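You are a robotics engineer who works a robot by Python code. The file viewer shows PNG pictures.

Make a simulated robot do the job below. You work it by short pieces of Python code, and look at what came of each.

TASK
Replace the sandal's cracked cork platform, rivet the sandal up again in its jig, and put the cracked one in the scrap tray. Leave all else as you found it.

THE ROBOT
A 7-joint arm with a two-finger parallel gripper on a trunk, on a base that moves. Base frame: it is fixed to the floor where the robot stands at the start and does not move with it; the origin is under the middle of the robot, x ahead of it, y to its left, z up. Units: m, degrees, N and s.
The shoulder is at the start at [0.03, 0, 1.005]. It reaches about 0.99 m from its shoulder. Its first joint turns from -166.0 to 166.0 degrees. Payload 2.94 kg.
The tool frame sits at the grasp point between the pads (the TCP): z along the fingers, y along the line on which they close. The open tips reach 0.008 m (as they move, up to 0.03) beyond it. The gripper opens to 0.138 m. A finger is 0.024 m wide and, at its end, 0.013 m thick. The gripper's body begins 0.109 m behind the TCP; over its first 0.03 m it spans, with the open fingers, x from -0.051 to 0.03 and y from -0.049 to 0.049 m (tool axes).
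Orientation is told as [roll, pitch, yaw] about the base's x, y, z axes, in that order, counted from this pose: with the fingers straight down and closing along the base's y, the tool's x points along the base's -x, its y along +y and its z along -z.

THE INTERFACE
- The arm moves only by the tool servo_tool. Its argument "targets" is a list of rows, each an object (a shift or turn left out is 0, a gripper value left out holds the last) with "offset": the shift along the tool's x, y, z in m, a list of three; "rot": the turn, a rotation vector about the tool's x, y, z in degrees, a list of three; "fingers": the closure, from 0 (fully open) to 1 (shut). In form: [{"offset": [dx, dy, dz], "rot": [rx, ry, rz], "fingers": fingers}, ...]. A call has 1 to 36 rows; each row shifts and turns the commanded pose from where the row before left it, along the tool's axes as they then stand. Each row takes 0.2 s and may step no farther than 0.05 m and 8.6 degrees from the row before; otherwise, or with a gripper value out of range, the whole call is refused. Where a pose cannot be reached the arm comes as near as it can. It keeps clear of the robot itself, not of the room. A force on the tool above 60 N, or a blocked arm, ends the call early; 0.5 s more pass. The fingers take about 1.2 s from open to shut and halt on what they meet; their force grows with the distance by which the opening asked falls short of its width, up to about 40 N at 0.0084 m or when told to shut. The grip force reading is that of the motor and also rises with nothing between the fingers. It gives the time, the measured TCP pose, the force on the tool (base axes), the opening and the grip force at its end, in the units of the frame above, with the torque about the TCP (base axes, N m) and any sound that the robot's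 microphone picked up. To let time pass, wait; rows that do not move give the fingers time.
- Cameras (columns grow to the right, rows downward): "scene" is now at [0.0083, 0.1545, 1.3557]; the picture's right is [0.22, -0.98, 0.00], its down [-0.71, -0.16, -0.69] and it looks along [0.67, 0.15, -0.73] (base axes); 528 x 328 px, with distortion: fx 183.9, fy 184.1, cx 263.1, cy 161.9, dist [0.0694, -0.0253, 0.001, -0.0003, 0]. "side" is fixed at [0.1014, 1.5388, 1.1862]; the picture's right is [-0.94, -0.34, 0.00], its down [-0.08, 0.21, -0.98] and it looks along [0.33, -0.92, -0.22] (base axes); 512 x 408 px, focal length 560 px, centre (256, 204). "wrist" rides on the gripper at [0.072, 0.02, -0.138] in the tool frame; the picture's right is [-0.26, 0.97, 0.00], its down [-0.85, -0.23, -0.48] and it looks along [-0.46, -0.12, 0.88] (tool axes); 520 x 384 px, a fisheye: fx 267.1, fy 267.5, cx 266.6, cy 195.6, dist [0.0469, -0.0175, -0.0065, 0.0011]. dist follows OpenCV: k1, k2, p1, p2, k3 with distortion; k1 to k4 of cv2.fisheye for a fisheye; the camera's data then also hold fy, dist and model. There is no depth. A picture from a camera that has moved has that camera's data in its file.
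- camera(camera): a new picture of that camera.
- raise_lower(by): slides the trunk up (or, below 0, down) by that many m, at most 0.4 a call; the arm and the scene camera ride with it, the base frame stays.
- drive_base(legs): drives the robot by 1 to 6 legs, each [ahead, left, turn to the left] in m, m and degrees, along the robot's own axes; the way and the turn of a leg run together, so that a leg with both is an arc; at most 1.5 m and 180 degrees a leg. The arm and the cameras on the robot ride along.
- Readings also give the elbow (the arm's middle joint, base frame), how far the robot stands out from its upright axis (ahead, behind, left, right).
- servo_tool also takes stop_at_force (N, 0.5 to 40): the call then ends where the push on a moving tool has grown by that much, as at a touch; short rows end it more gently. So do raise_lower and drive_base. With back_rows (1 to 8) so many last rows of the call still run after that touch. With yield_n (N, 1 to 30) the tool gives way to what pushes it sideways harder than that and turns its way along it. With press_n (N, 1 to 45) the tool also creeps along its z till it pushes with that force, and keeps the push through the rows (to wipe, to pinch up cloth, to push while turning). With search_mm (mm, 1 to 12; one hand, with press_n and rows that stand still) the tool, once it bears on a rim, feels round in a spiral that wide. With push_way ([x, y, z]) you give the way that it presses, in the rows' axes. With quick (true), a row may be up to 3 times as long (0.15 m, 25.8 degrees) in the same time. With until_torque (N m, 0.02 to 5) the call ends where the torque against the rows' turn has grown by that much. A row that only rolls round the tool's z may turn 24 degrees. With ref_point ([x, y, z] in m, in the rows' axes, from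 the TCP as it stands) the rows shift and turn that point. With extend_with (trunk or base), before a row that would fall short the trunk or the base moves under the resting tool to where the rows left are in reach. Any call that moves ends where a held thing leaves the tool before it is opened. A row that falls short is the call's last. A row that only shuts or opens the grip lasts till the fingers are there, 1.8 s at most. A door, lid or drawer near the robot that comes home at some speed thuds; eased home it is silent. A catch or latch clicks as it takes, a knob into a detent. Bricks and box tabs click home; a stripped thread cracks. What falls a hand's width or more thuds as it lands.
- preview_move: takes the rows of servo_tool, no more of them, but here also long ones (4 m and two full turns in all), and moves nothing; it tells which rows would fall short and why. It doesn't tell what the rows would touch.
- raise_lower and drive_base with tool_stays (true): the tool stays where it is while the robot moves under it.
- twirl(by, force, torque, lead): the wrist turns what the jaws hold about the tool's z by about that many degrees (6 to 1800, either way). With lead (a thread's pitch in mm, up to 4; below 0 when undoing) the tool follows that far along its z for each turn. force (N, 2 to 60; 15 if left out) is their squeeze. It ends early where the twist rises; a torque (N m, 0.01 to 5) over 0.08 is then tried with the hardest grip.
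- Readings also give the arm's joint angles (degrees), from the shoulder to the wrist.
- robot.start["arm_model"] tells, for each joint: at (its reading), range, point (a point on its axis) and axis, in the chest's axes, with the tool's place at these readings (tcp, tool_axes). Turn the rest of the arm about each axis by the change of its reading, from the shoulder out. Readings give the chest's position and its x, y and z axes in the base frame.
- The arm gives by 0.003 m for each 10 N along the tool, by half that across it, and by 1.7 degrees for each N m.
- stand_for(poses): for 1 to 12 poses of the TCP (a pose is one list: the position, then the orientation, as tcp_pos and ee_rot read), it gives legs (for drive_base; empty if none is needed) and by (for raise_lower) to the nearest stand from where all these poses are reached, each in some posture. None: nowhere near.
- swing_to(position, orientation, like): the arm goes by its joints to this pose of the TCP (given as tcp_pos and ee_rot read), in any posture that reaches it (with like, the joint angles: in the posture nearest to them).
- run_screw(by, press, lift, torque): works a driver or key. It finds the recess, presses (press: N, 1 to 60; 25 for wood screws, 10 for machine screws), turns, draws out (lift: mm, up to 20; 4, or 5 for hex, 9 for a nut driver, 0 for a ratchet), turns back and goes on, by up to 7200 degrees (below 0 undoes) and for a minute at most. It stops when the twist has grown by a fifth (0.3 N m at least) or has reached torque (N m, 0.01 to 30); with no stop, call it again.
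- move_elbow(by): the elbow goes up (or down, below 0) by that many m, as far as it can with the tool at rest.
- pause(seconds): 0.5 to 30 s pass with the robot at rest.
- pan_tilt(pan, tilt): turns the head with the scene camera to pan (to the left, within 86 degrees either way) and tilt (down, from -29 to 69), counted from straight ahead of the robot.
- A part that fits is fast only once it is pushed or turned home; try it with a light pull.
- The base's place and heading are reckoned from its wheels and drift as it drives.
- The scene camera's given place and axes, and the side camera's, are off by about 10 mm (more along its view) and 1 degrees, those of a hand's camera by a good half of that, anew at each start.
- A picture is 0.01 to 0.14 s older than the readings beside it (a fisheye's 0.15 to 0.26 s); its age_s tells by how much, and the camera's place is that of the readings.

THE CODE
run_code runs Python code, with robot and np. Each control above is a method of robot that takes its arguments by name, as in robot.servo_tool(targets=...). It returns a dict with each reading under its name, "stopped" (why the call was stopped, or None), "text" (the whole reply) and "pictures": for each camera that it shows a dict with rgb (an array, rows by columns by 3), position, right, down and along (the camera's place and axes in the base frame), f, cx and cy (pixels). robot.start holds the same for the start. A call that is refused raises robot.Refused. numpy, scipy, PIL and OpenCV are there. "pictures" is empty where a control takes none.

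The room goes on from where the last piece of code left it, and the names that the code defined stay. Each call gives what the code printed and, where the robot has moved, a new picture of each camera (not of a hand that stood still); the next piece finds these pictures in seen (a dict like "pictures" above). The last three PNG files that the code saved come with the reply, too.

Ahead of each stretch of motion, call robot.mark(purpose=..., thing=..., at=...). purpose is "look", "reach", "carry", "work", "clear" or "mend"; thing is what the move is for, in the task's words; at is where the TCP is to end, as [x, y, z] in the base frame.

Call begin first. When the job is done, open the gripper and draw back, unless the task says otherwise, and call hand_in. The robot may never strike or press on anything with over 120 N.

Request:
begin()

```text
The code runs in /workdir/runs/start0.
time_s: 0.0
tcp_pos: [0.3716, 0.2223, 1.0485]
ee_rot: [0.1, 0.0, 0.0]
wrist_force: [0.0, -0.2, 0.1]
moment: [-0.01, 0.03, -0.01]
grip_width: 0.1378
grasp_force: 0.1
joint angles: [-26.9, 3.8, 6.6, 98.5, -0.4, 77.7, 33.5]
elbow: [0.0792, 0.0262, 1.3631]
trunk travel left (down, up): [-0.225, 0.229]
robot x, y, heading: [-0.0021, -0.0021, 0.0]
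stands out: [0.422, 0.283, 0.315, 0.283]
chest position: [0.0008, -0.0004, 1.0057]
chest axes: [[1.0, 0.0, 0.0], [0.0, 1.0, 0.0], [0.0, 0.0, 1.0]]
head pan, tilt: [12.4, 46.6]
at 0 s; pictures: scene, wrist, side
```

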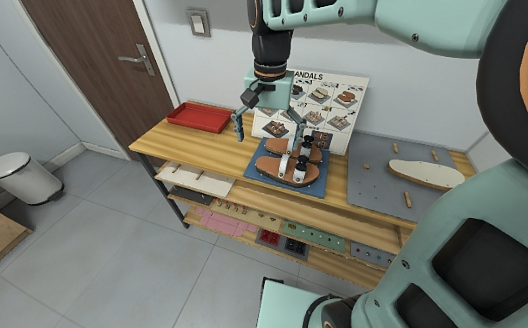

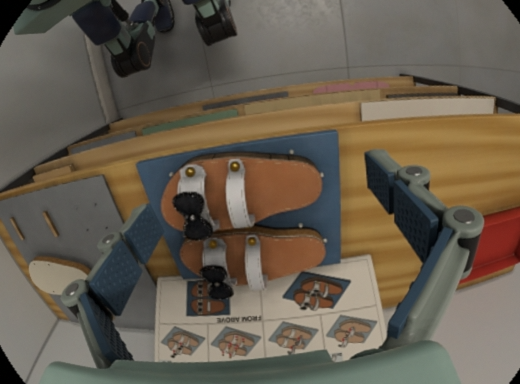

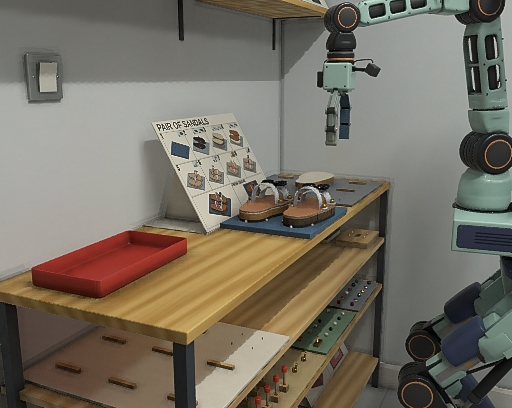

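```python
import numpy as np, cv2
from PIL import Image
print({k:(v if k!='pictures' else None) for k,v in robot.start.items()})
P=robot.start['pictures']
for k,v in P.items():
    print(k,{a:b for a,b in v.items() if a!='rgb'})
def save(img,name,box=None,s=3):
    im=Image.fromarray(np.asarray(img).astype(np.uint8))
    if box: im=im.crop(box)
    im=im.resize((int(im.width*s),int(im.height*s)),Image.LANCZOS)
    im.save(name)
save(P['scene']['rgb'],'scene.png',(130,60,480,280),4)
save(P['wrist']['rgb'],'wrist.png',None,3)
save(P['side']['rgb'],'side.png',(130,100,400,300),5)
```

```text
{'stopped': None, 'text': 'time_s: 0.0\ntcp_pos: [0.3716, 0.2223, 1.0485]\nee_rot: [0.1, 0.0, 0.0]\nwrist_force: [0.0, -0.2, 0.1]\nmoment: [-0.01, 0.03, -0.01]\ngrip_width: 0.1378\ngrasp_force: 0.1\njoint angles: [-26.9, 3.8, 6.6, 98.5, -0.4, 77.7, 33.5]\nelbow: [0.0792, 0.0262, 1.3631]\ntrunk travel left (down, up): [-0.225, 0.229]\nrobot x, y, heading: [-0.0021, -0.0021, 0.0]\nstands out: [0.422, 0.283, 0.315, 0.283]\nchest position: [0.0008, -0.0004, 1.0057]\nchest axes: [[1.0, 0.0, 0.0], [0.0, 1.0, 0.0], [0.0, 0.0, 1.0]]\nhead pan, tilt: [12.4, 46.6]', 'time_s': 0.0, 'tcp_pos': [0.3716, 0.2223, 1.0485], 'ee_rot': [0.1, 0.0, 0.0], 'wrist_force': [0.0, -0.2, 0.1], 'moment': [-0.01, 0.03, -0.01], 'grip_width': 0.1378, 'grasp_force': 0.1, 'joint angles': [-26.9, 3.8, 6.6, 98.5, -0.4, 77.7, 33.5], 'elbow': [0.0792, 0.0262, 1.3631], 'trunk travel left (down, up)': [-0.225, 0.229], 'robot x, y, heading': [-0.0021, -0.0021, 0.0], 'stands out': [0.422, 0.283, 0.315, 0.283], 'chest position': [0.0008, -0.0004, 1.0057], 'chest axes': [[1.0, 0.0, 0.0], [0.0, 1.0, 0.0], [0.0, 0.0, 1.0]], 'head pan, tilt': [12.4, 46.6], 'pictures': None, 'arm_model': {'at': [-26.87, 3.79, 6.59, 98.52, -0.42, 77.71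, 33.53], 'range': [[-164.0, 164.0], [-84.0, 118.0], [-147.0, 147.0], [2.0, 147.0], [-164.0, 164.0], [-115.0, 115.0], [-172.0, 172.0]], 'point': [[0.03, 0.0, -0.14], [0.03, 0.0, 0.0], [0.0364, 0.0032, 0.1078], [0.0797, 0.0296, 0.357], [0.1771, 0.0938, 0.3666], [0.3709, 0.2223, 0.3159], [0.3709, 0.2224, 0.2459]], 'axis': [[0.0, 0.0, -1.0], [-0.452, 0.892, 0.0], [0.0589, 0.0299, 0.9978], [-0.5511, 0.8344, 0.0076], [0.8144, 0.5399, -0.2128], [-0.5525, 0.8335, 0.0004], [-0.0001, 0.0004, -1.0]], 'slides': [False, False, False, False, False, False, False], 'tcp': [0.3709, 0.2224, 0.0439], 'tool_axes': [[-1.0, -0.0001, 0.0001], [-0.0001, 1.0, 0.0004], [-0.0001, 0.0004, -1.0]]}}
scene {'position': array([0.0083, 0.1545, 1.3557]), 'right': array([ 0.2154, -0.9765,  0.    ]), 'down': array([-0.709 , -0.1564, -0.6877]), 'along': array([ 0.6715,  0.1481, -0.726 ]), 'f': 183.9, 'cx': 263.1, 'cy': 161.9, 'fy': 184.1, 'dist': array([ 0.0694, -0.0253,  0.001 , -0.0003,  0.    ]), 'model': 'radial', 'age_s': 0.109}
wrist {'position': array([0.2986, 0.243 , 1.1884]), 'right': array([ 0.2618,  0.9651, -0.    ]), 'down': array([ 0.8485, -0.2302,  0.4766]), 'along': array([ 0.46  , -0.1248, -0.8791]), 'f': 267.1, 'cx': 266.6, 'cy': 195.6, 'fy': 267.5, 'dist': array([ 0.0469, -0.0175, -0.0065,  0.0011]), 'model': 'fisheye', 'age_s': 0.209}
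side {'position': array([0.1014, 1.5388, 1.1862]), 'right': array([-0.9393, -0.3431,  0.    ]), 'down': array([-0.0754,  0.2064, -0.9756]), 'along': array([ 0.3347, -0.9164, -0.2197]), 'f': 560.5, 'cx': 256.0, 'cy': 204.0, 'age_s': 0.116}
at 0 s; pictures: scene.png, wrist.png, side.png
```

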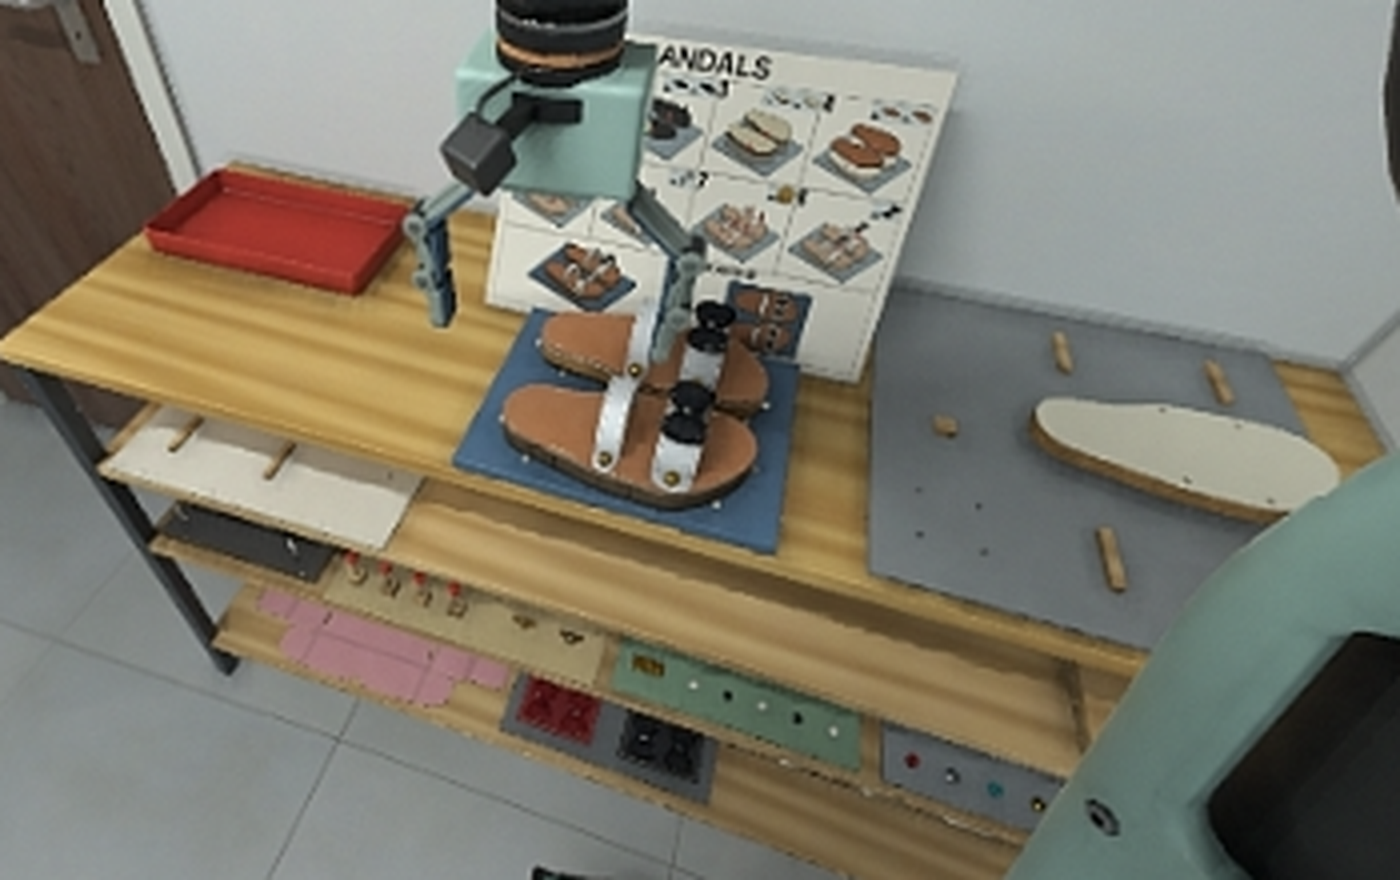

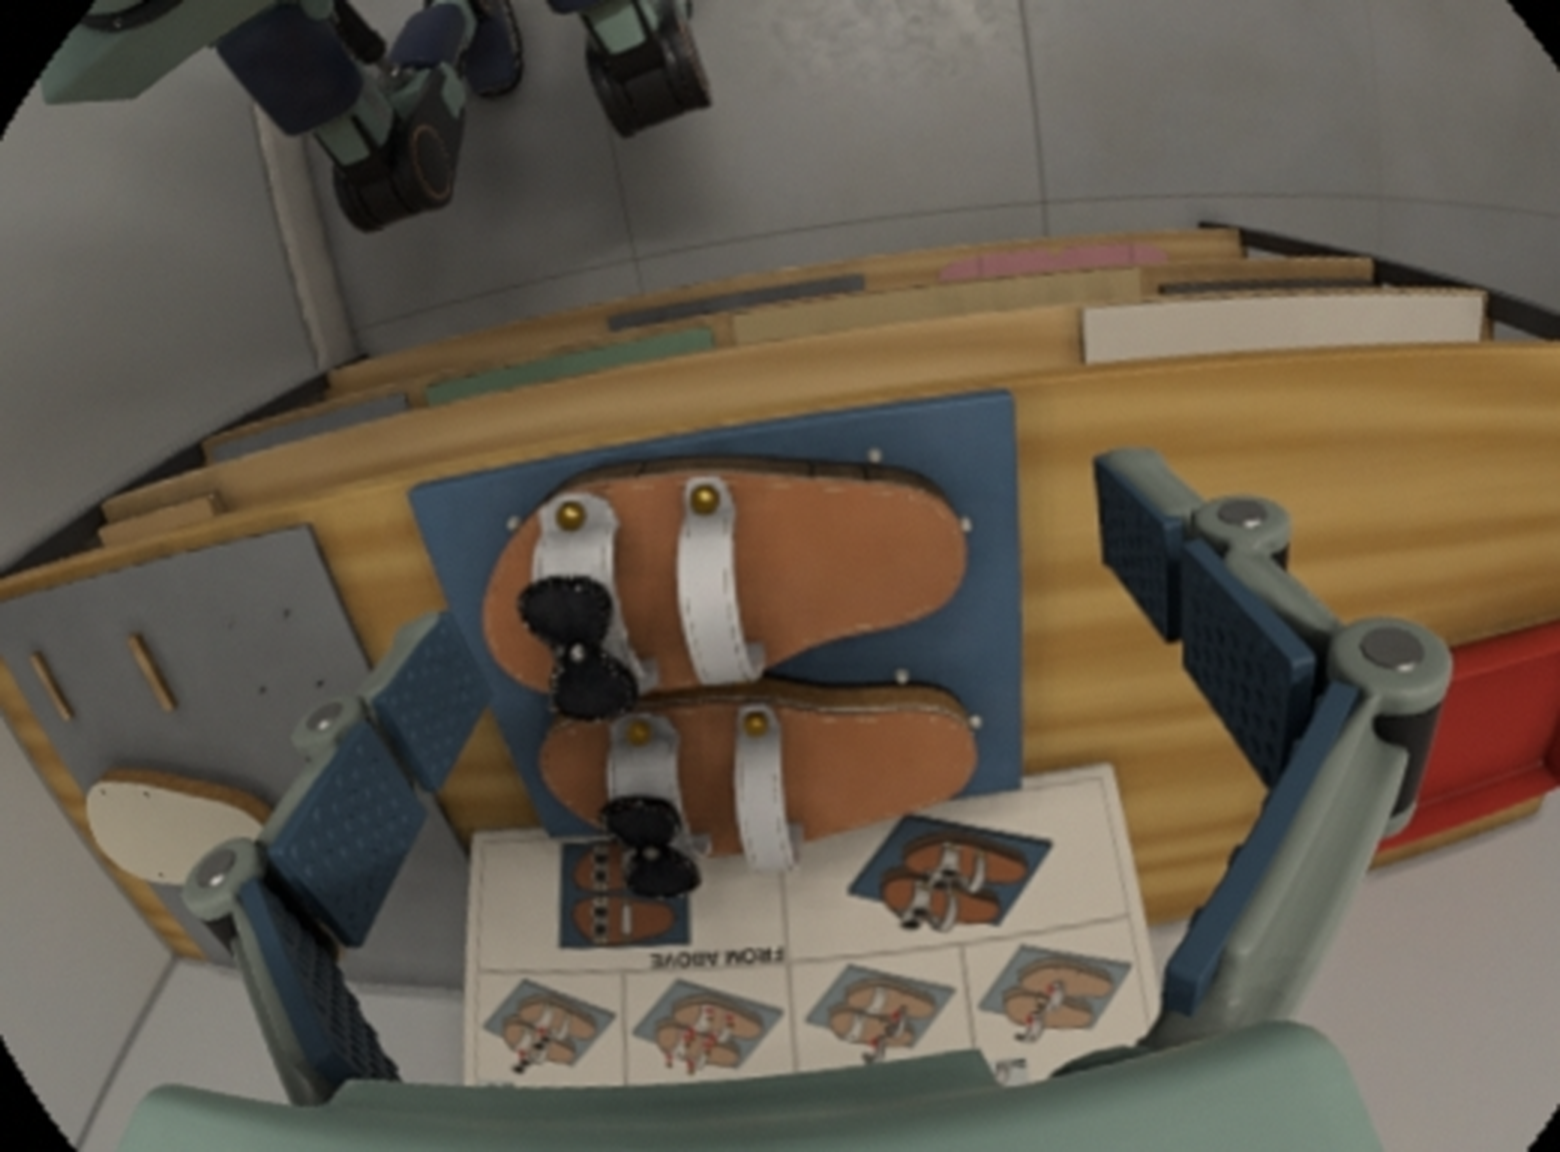

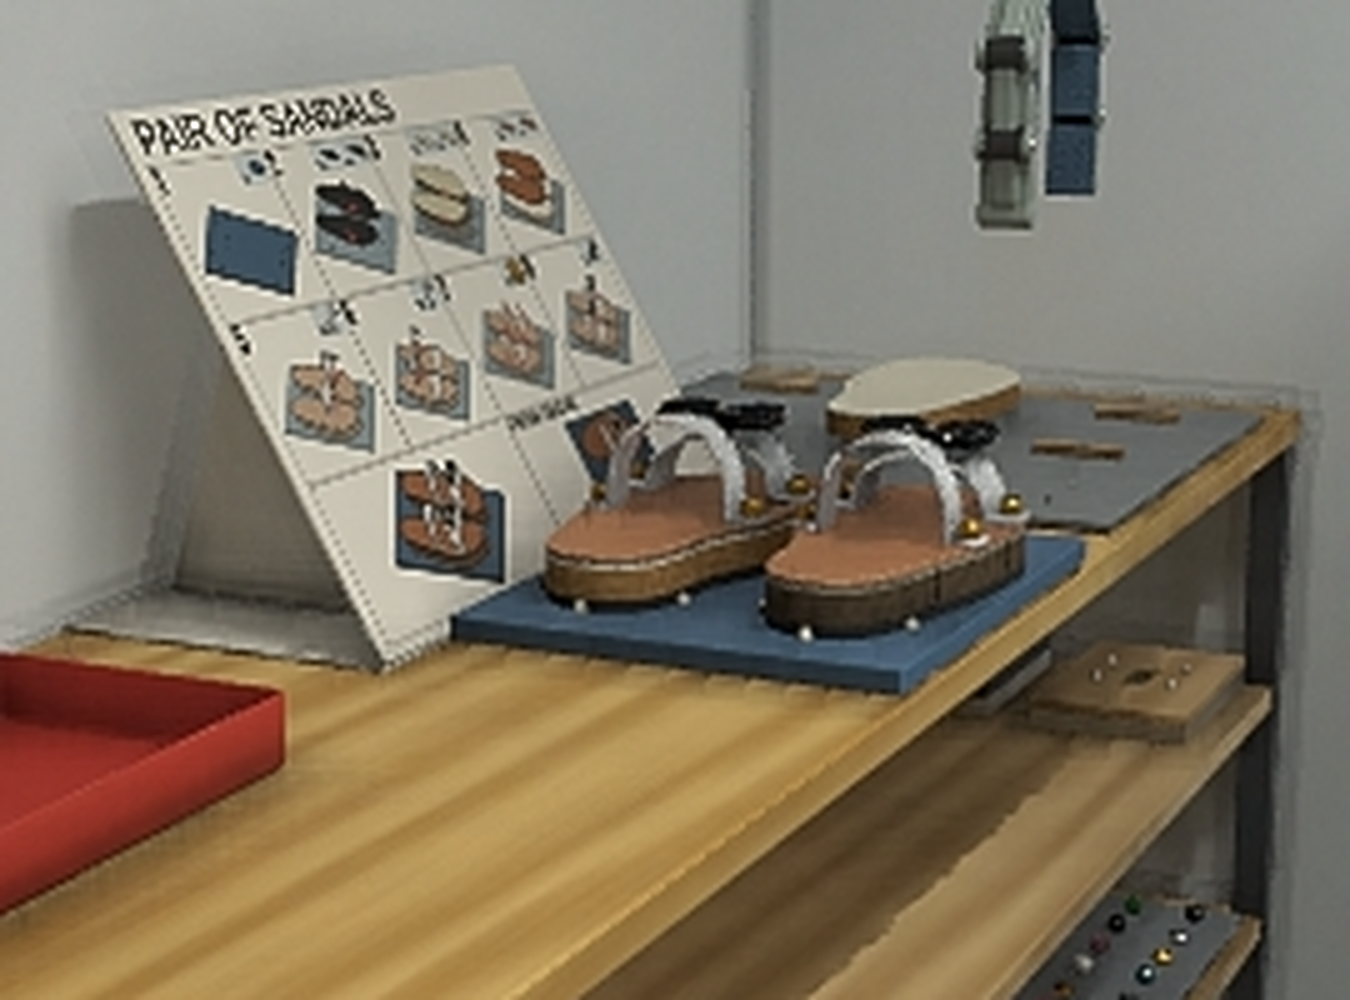

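```python
def avg(cam,n=6):
    ims=[];
    for i in range(n):
        r=robot.camera(camera=cam); p=r['pictures'][cam]; ims.append(p['rgb'].astype(float))
    p=dict(p); p['rgb']=np.clip(np.mean(ims,0),0,255).round().astype(np.uint8); p['sd']=np.std(ims,0).mean()
    return p
S0=avg('scene');W0=avg('wrist');D0=avg('side')
print(S0['sd'],W0['sd'],D0['sd'])
print(robot.camera(camera='side')['text'])
save(S0['rgb'],'a.png',(245,65,375,205),10)
save(W0['rgb'],'b.png',(130,120,350,300),7)
save(D0['rgb'],'c.png',(210,160,360,245),10)
```

```text
0.6746789423327066 3.5105627135765984 0.6630988358830979
taken
at 0 s; pictures: a.png, b.png, c.png
```

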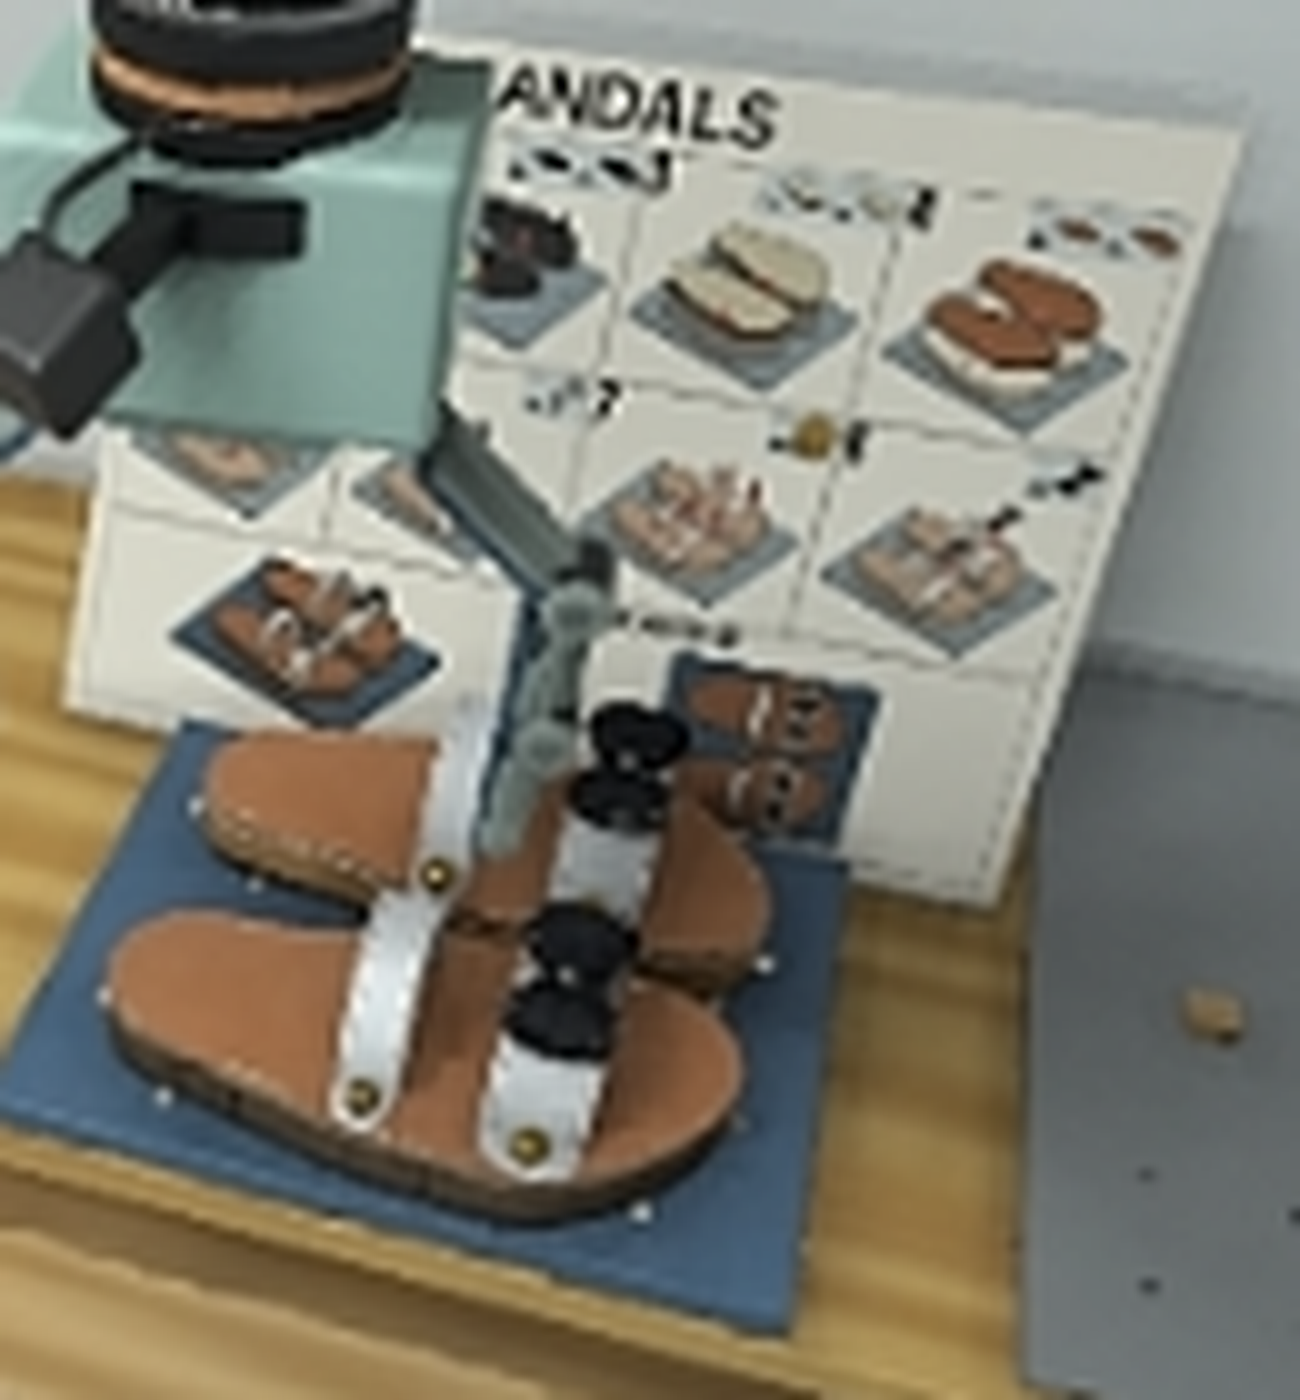

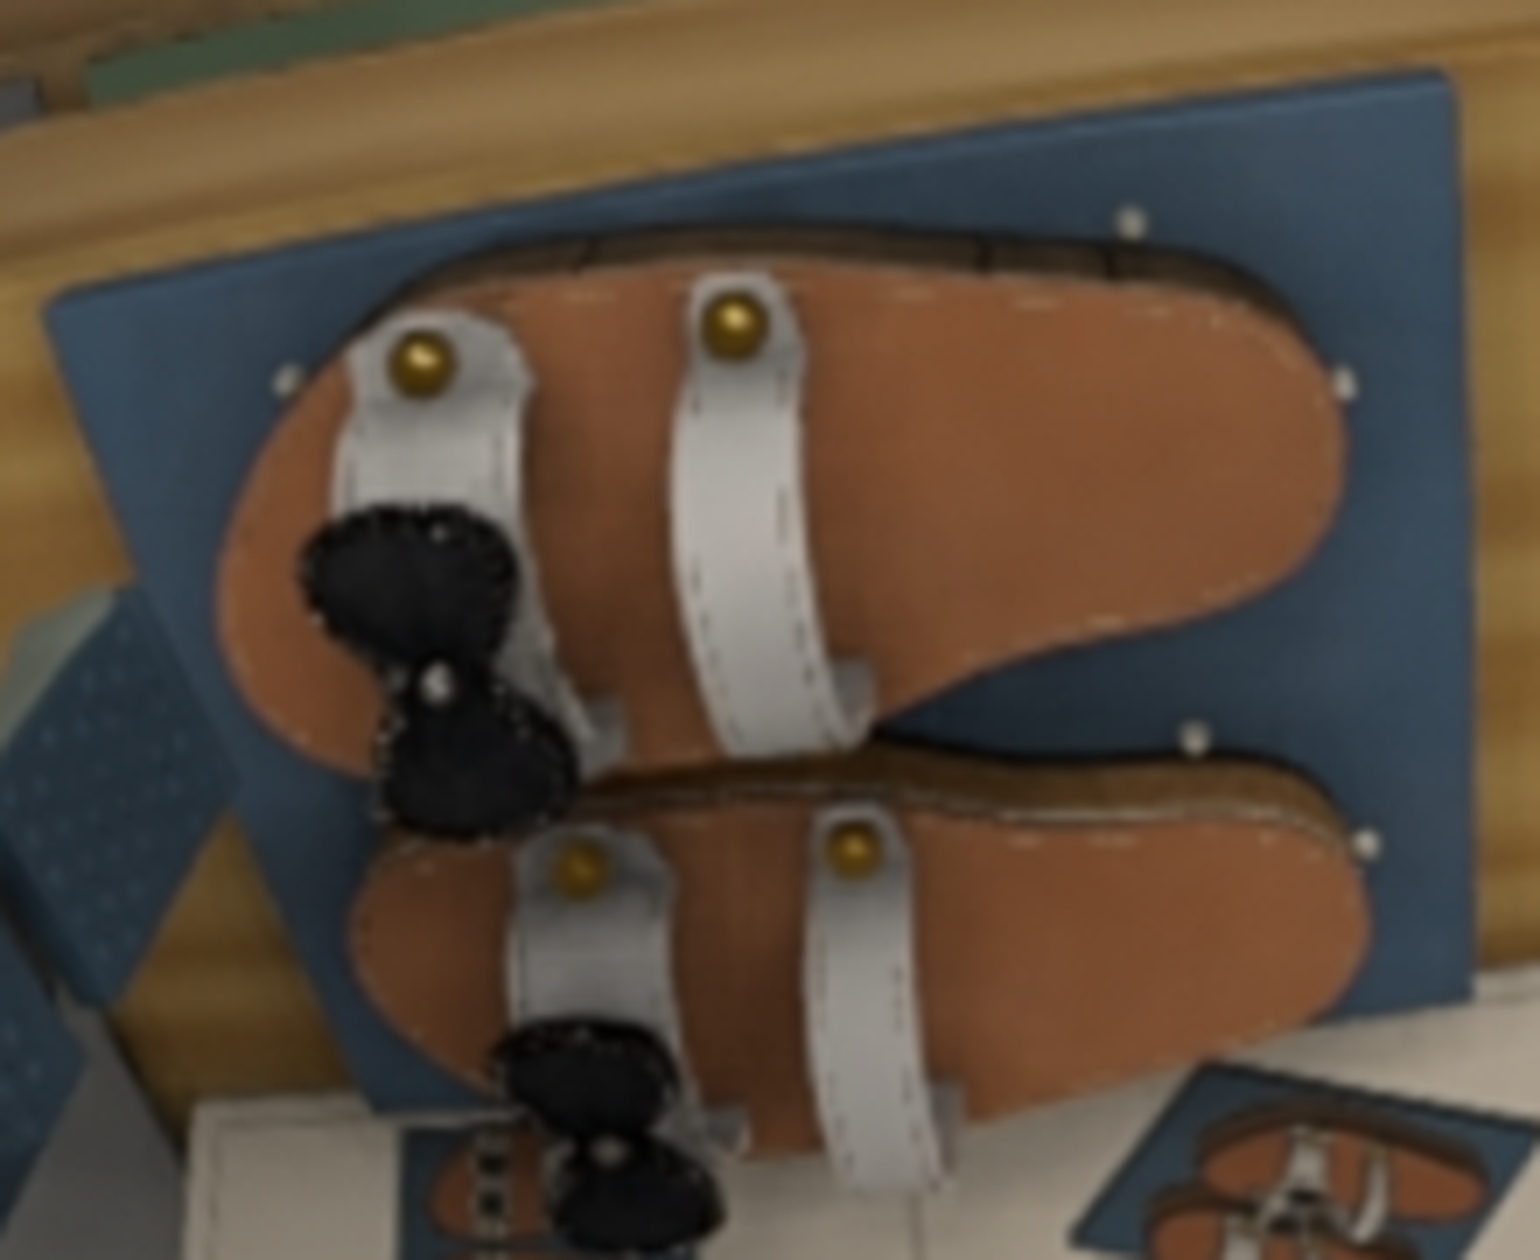

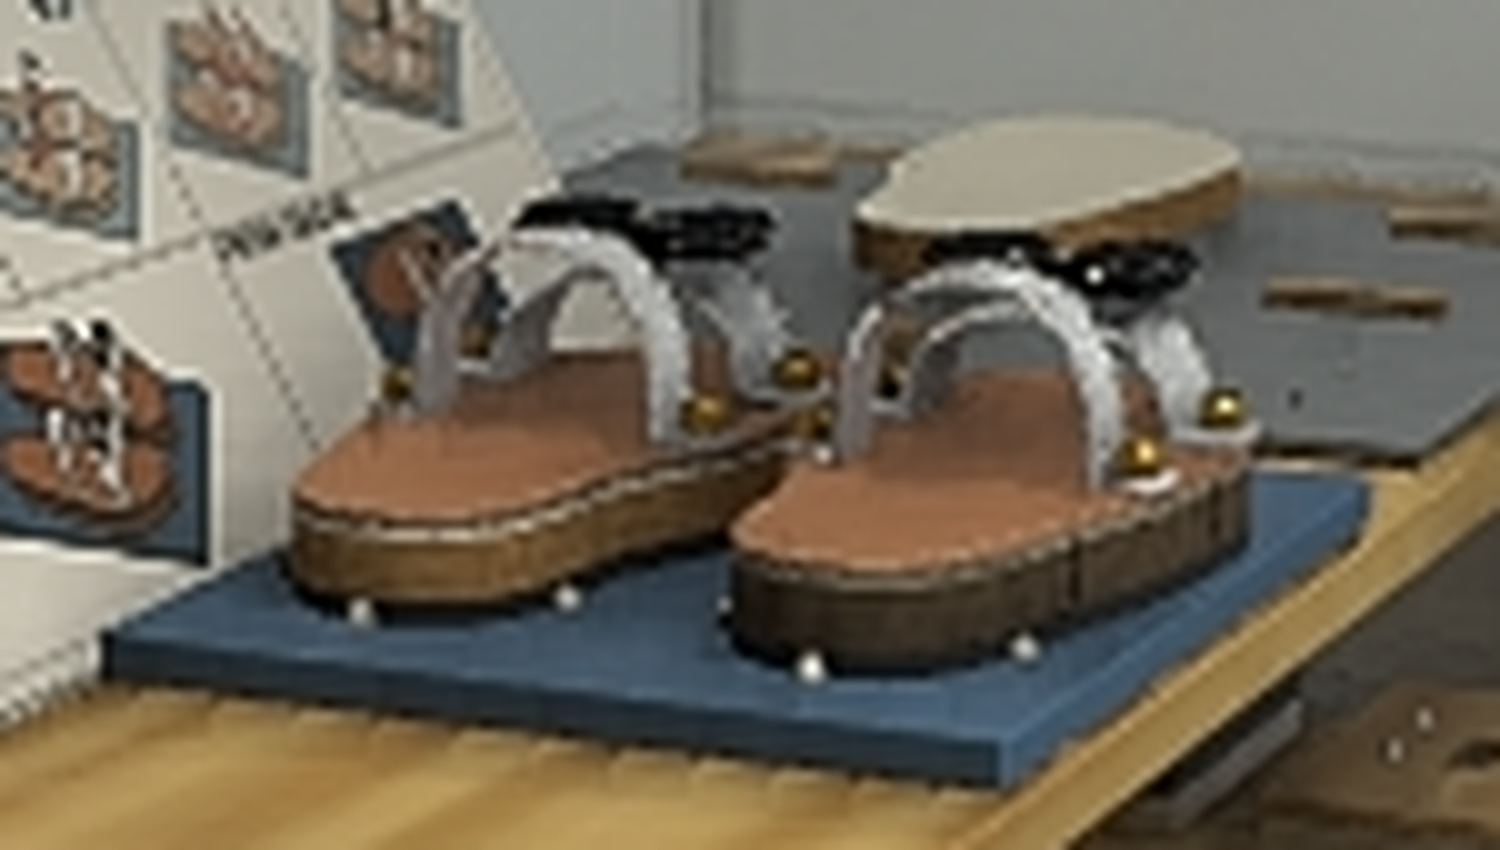

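```python
from scipy.spatial.transform import Rotation as Rot
from scipy.optimize import least_squares
def camR(p): return np.array([p['right'],p['down'],p['along']],float).T
def pix2cam(p,uv):
    uv=np.atleast_2d(np.asarray(uv,float))
    K=np.array([[p['f'],0,p['cx']],[0,p.get('fy',p['f']),p['cy']],[0,0,1]])
    m=p.get('model')
    if m=='fisheye':
        xd=(uv[:,0]-K[0,2])/K[0,0]; yd=(uv[:,1]-K[1,2])/K[1,1]; td=np.hypot(xd,yd); k=p['dist']; t=td.copy()
        for i in range(20):
            t2=t*t; t-= (t*(1+k[0]*t2+k[1]*t2**2+k[2]*t2**3+k[3]*t2**4)-td)/(1+3*k[0]*t2+5*k[1]*t2**2+7*k[2]*t2**3+9*k[3]*t2**4)
        s=np.sin(t)/np.maximum(td,1e-12); return np.c_[xd*s,yd*s,np.cos(t)]
    if m=='radial': n=cv2.undistortPointsIter(uv.reshape(-1,1,2),K,np.array(p['dist']),None,None,(3,50,1e-10)).reshape(-1,2)
    else: n=np.c_[(uv[:,0]-K[0,2])/K[0,0],(uv[:,1]-K[1,2])/K[1,1]]
    d=np.c_[n,np.ones(len(n))]; return d/np.linalg.norm(d,axis=1)[:,None]
def cam2pix(p,X):
    X=np.atleast_2d(X); fx=p['f'];fy=p.get('fy',fx); m=p.get('model')
    if m=='fisheye':
        r=np.hypot(X[:,0],X[:,1]); t=np.arctan2(r,X[:,2]); k=p['dist']; t2=t*t
        td=t*(1+k[0]*t2+k[1]*t2**2+k[2]*t2**3+k[3]*t2**4); s=td/np.maximum(r,1e-12)
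        return np.c_[fx*X[:,0]*s+p['cx'],fy*X[:,1]*s+p['cy']]
    x=X[:,0]/X[:,2];y=X[:,1]/X[:,2]
    if m=='radial':
        k1,k2,p1,p2,k3=p['dist']; r2=x*x+y*y; c=1+k1*r2+k2*r2**2+k3*r2**3
        x,y=x*c+2*p1*x*y+p2*(r2+2*x*x), y*c+p1*(r2+2*y*y)+2*p2*x*y
    return np.c_[fx*x+p['cx'],fy*y+p['cy']]
def ray(p,uv): return (camR(p)@pix2cam(p,uv).T).T
def proj(p,X): return cam2pix(p,(np.atleast_2d(X)-p['position'])@camR(p))
def onz(p,uv,z):
    d=ray(p,uv); t=(z-p['position'][2])/d[:,2]; return p['position']+d*t[:,None]
def tri(obs):
    A=np.zeros((3,3));b=np.zeros(3)
    for p,uv in obs:
        d=ray(p,uv)[0]; M=np.eye(3)-np.outer(d,d); A+=M;b+=M@p['position']
    X=np.linalg.solve(A,b); return X,[np.round(proj(p,X)[0]-uv,1) for p,uv in obs]
np.set_printoptions(precision=4,suppress=True,linewidth=160)
a=lambda x,y:np.array([245+x/10,65+y/10]); b=lambda x,y:np.array([130+x/7,120+y/7]); c=lambda x,y:np.array([210+x/10,160+y/10])
pts={'R1':[(S0,a(362,1097)),(W0,b(733,325)),(D0,c(1142,455))],
'R2':[(S0,a(529,1146)),(W0,b(421,363)),(D0,c(1222,408))],
'B1':[(S0,a(436,875)),(W0,b(853,848)),(D0,c(707,413))],
'B2':[(W0,b(580,868)),(D0,c(797,370))],
'bowc':[(S0,a(567,974)),(W0,b(436,682))],
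'pinA':[(S0,a(163,1097)),(W0,b(1131,222)),(D0,c(1024,648))],
'pinB':[(S0,a(104,995)),(W0,b(1345,384)),(D0,c(811,665))],
'pinC':[(S0,a(641,1212)),(W0,b(287,380))],
'pinD':[(S0,a(255,882)),(W0,b(1195,738)),(D0,c(568,597))],
'pinE':[(S0,a(196,805)),(W0,b(1366,843)),(D0,c(360,611))],
'jigNR':[(S0,a(790,1325)),(W0,b(48,305)),(D0,c(1368,483))],
'jigNL':[(W0,b(1450,72)),(D0,c(1003,742))],
'jigFL':[(S0,a(185,722)),(W0,b(1475,998)),(D0,c(105,635))],
}
for k,v in pts.items(): print(k,*tri(v))
save(S0['rgb'],'a.png',(335,125,485,235),10)
save(W0['rgb'],'b.png',(0,160,160,330),7)
save(D0['rgb'],'c.png',(20,215,200,305),7)
```

```text
R1 [0.4133 0.1752 0.8703] [array([ 1.6, -0. ]), array([ 4.3, -1. ]), array([ 0.7, -0.2])]
R2 [0.4044 0.1174 0.8716] [array([ 1.9, -0.2]), array([ 5.2, -0.9]), array([ 1.1, -0.3])]
B1 [0.5328 0.163  0.8691] [array([ 1.8, -0.7]), array([ 4.2, -2.3]), array([ 0.7, -0. ])]
B2 [0.5296 0.0937 0.8662] [array([0.2, 0.9]), array([0.4, 0.3])]
bowc [0.4353 0.1176 0.9275] [array([ 1.3, -1.3]), array([ 2.1, -4.4])]
pinA [0.4251 0.2489 0.8364] [array([1.1, 0.1]), array([ 3. , -0.7]), array([ 0.4, -0.1])]
pinB [0.4698 0.2832 0.8366] [array([ 0.9, -0.1]), array([ 1.9, -1. ]), array([ 0.1, -0. ])]
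pinC [0.4003 0.0799 0.8562] [array([ 1.3, -1. ]), array([ 2. , -3.4])]
pinD [0.5474 0.2368 0.8356] [array([ 1.3, -0.5]), array([ 2.7, -2.2]), array([ 0.2, -0. ])]
pinE [0.5899 0.2708 0.8354] [array([ 1.2, -0.7]), array([ 2.5, -1.8]), array([0.5, 0.4])]
jigNR [0.3809 0.0251 0.8333] [array([ 2. , -0.4]), array([ 5.2, -0.5]), array([ 1.6, -0.4])]
jigNL [0.413  0.3141 0.8306] [array([0.2, 0.8]), array([0.5, 0.2])]
jigFL [0.6523 0.2906 0.8294] [array([ 0.9, -0.9]), array([ 1.1, -2.8]), array([-0., -0.])]
at 0 s; pictures: a.png, b.png, c.png
```

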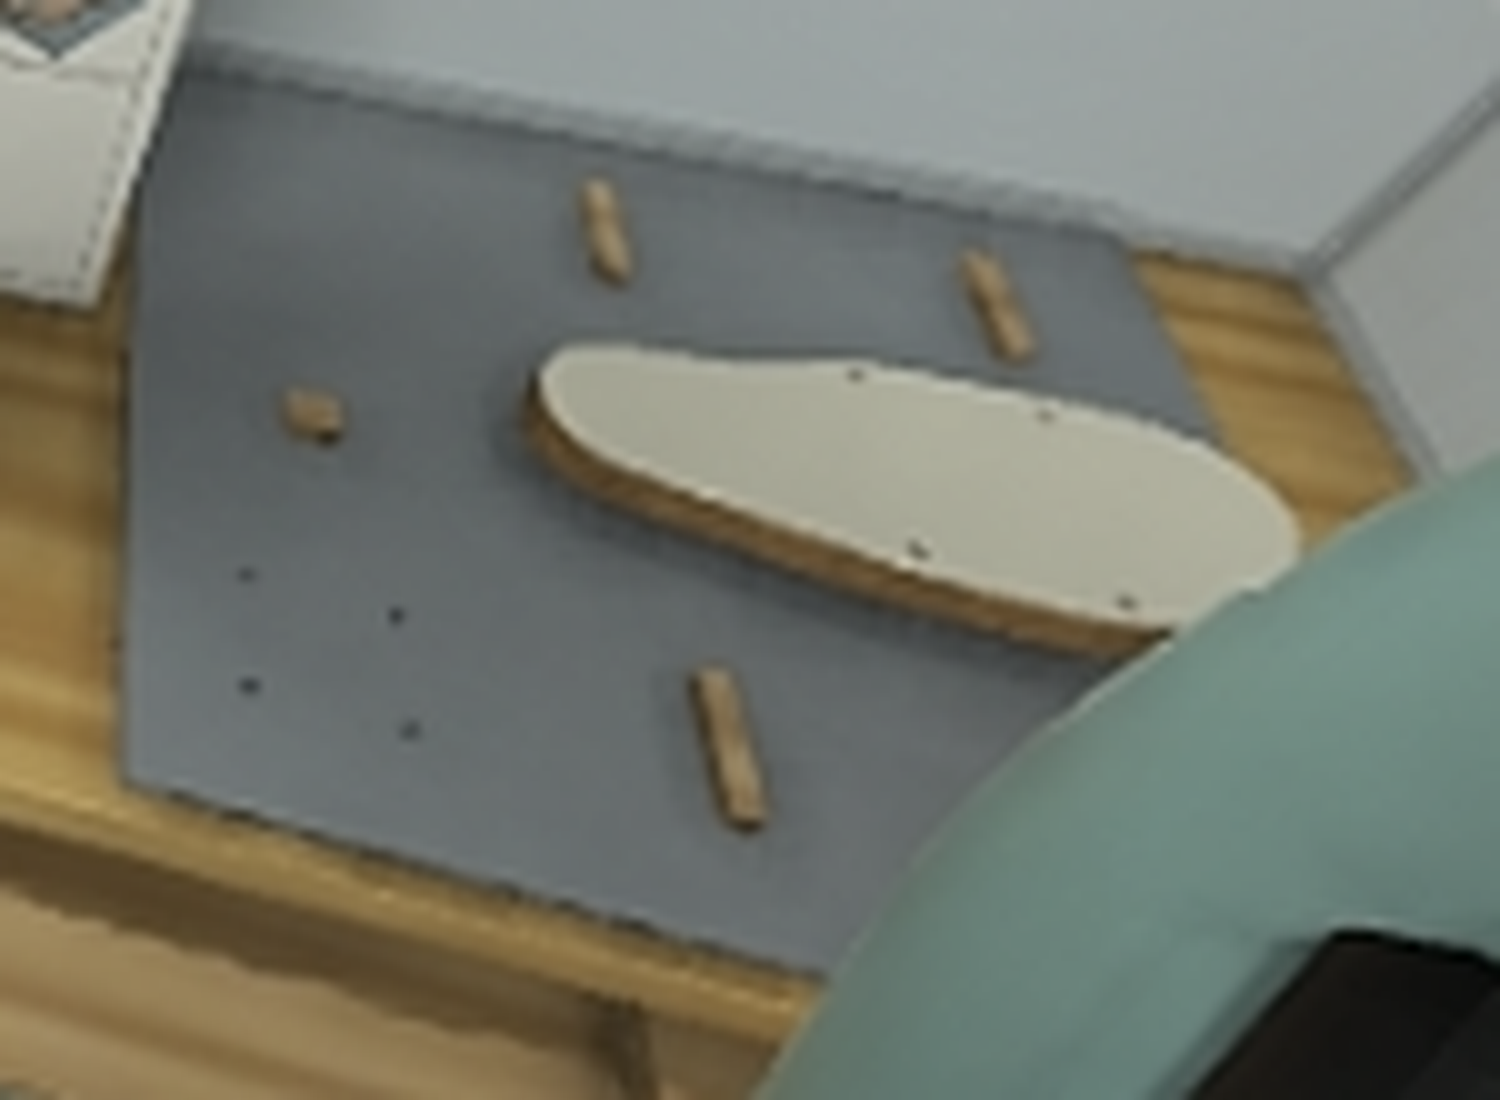

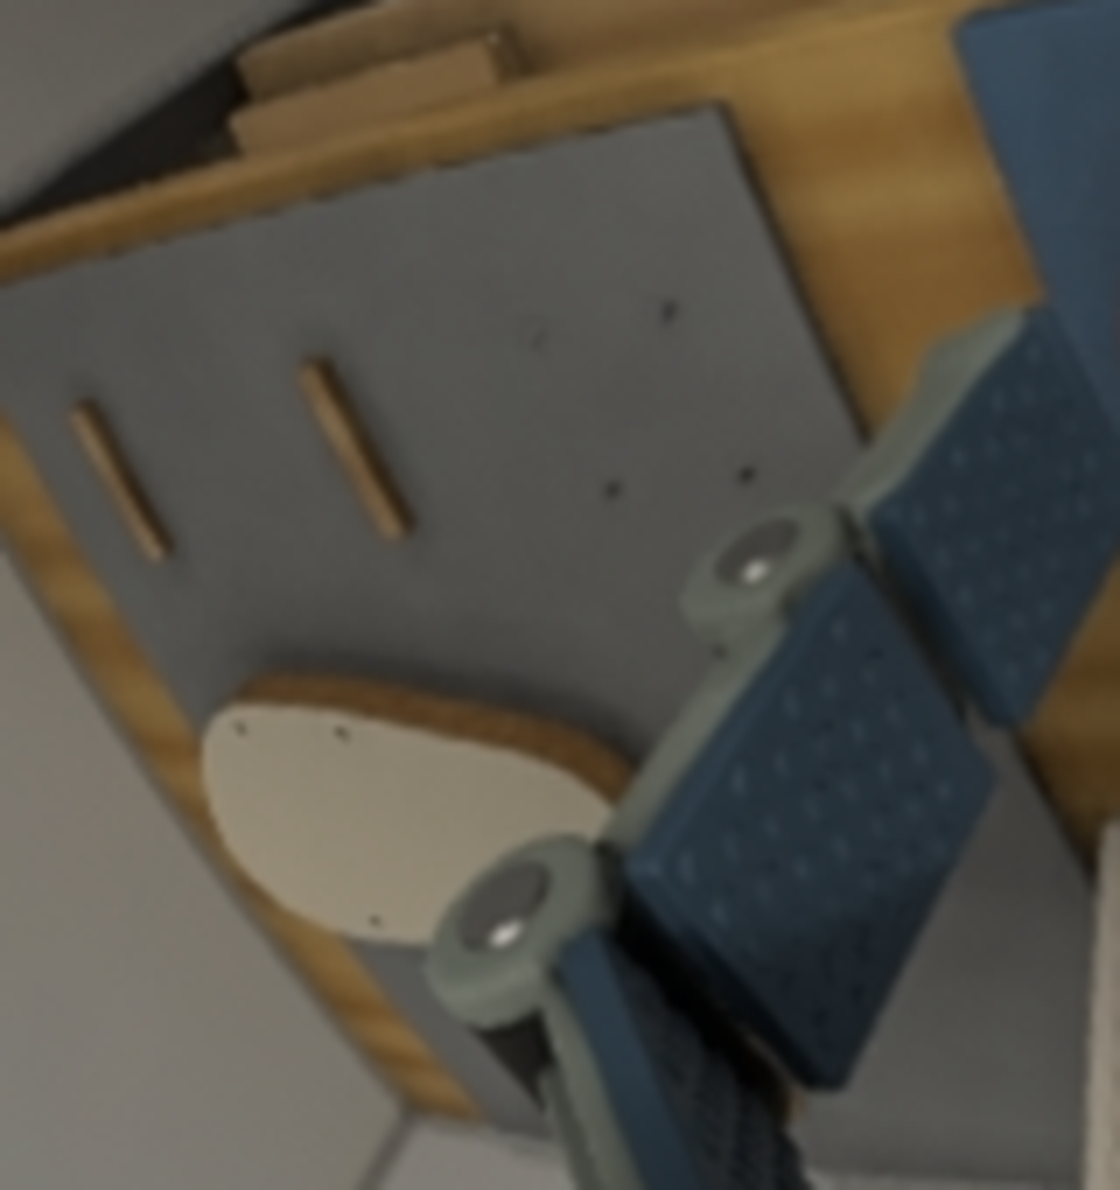

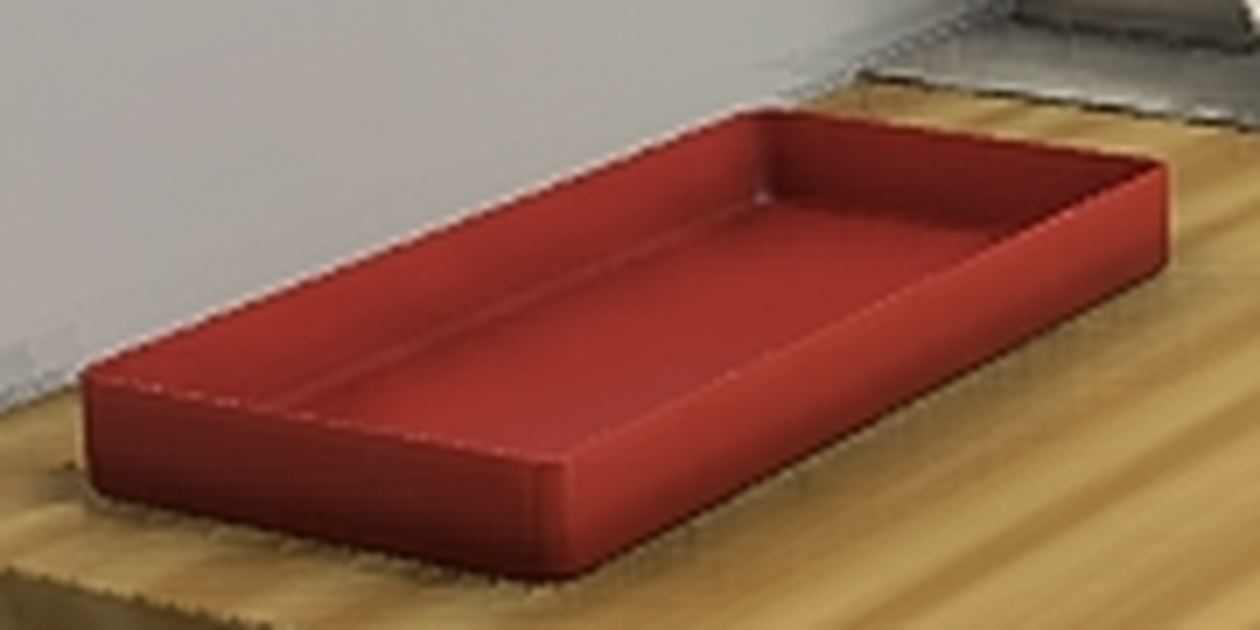

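```python
a2=lambda x,y:np.array([335+x/10,125+y/10]); b2=lambda x,y:np.array([x/7,160+y/7]); c2=lambda x,y:np.array([20+x/7,215+y/7])
pts2={'h1':[(S0,a2(249,685)),(W0,b2(669,311))],
'h2':[(S0,a2(246,574)),(W0,b2(746,475))],
'h3':[(S0,a2(409,730)),(W0,b2(537,337))],
'h4':[(S0,a2(396,615)),(W0,b2(612,489))],
'ph1':[(S0,a2(918,549)),(W0,b2(342,734))],
'ph2':[(S0,a2(1127,601)),(W0,b2(240,728))],
'ph4':[(S0,a2(1046,414)),(W0,b2(376,920))],
'matNL':[(S0,a2(125,780)),(W0,b2(722,103)),(D0,c(1418,458))],
'bat1n':[(S0,a2(745,820)),(W0,b2(313,362)),(D0,c(1445,295))],
'bat1f':[(S0,a2(712,668)),(W0,b2(398,535)),(D0,c(1265,287))],
}
for k,v in pts2.items(): print(k,*tri(v))
for k,uv in dict(h1=(249,685),h2=(246,574),h3=(409,730),h4=(396,615),blk=(313,410),b3n=(612,275),b3f=(597,182),b4n=(1018,350),b4f=(978,255),matFL=(160,65),matFR=(1120,238),corner=(1300,280)).items(): print(k,onz(S0,a2(*uv),0.82))
save(D0['rgb'],'a.png',(145,108,275,238),11)
save(np.rot90(W0['rgb'],2),'b.png',(125,0,375,135),6)
```

```text
h1 [ 0.4121 -0.0793  0.8511] [array([ 1.1, -1.3]), array([ 1.2, -3. ])]
h2 [ 0.458  -0.0838  0.8523] [array([ 1. , -1.3]), array([ 1., -3.])]
h3 [ 0.4075 -0.1261  0.8499] [array([ 1.3, -1.5]), array([ 1.3, -3.3])]
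h4 [ 0.4518 -0.129   0.8525] [array([ 1.2, -1.5]), array([ 1.1, -3.2])]
ph1 [ 0.4958 -0.2788  0.8758] [array([ 1. , -1.6]), array([ 0.6, -2.6])]
ph2 [ 0.4876 -0.3331  0.8755] [array([ 1.1, -1.6]), array([ 0.5, -2.5])]
ph4 [ 0.5706 -0.3415  0.8754] [array([ 0.9, -1.6]), array([ 0.4, -2.5])]
matNL [ 0.3812 -0.0499  0.8256] [array([ 2.1, -0.2]), array([ 5.1, -0.6]), array([ 1.3, -0.8])]
bat1n [ 0.4035 -0.2257  0.8389] [array([ 2.2, -1.1]), array([ 4.3, -0.6]), array([ 2. , -0.5])]
bat1f [ 0.4635 -0.236   0.8365] [array([ 2.6, -0.8]), array([ 5.2, -0.5]), array([ 2.1, -0.8])]
h1 [[ 0.4306 -0.0893  0.82  ]]
h2 [[ 0.4799 -0.0948  0.82  ]]
h3 [[ 0.4238 -0.1373  0.82  ]]
h4 [[ 0.4725 -0.1421  0.82  ]]
blk [[ 0.5686 -0.13    0.82  ]]
b3n [[ 0.6736 -0.2575  0.82  ]]
b3f [[ 0.7348 -0.2663  0.82  ]]
b4n [[ 0.6605 -0.3955  0.82  ]]
b4f [[ 0.7172 -0.4015  0.82  ]]
matFL [[ 0.7835 -0.0953  0.82  ]]
matFR [[ 0.7406 -0.4603  0.82  ]]
corner [[ 0.7278 -0.5181  0.82  ]]
at 0 s; pictures: a.png, b.png
```

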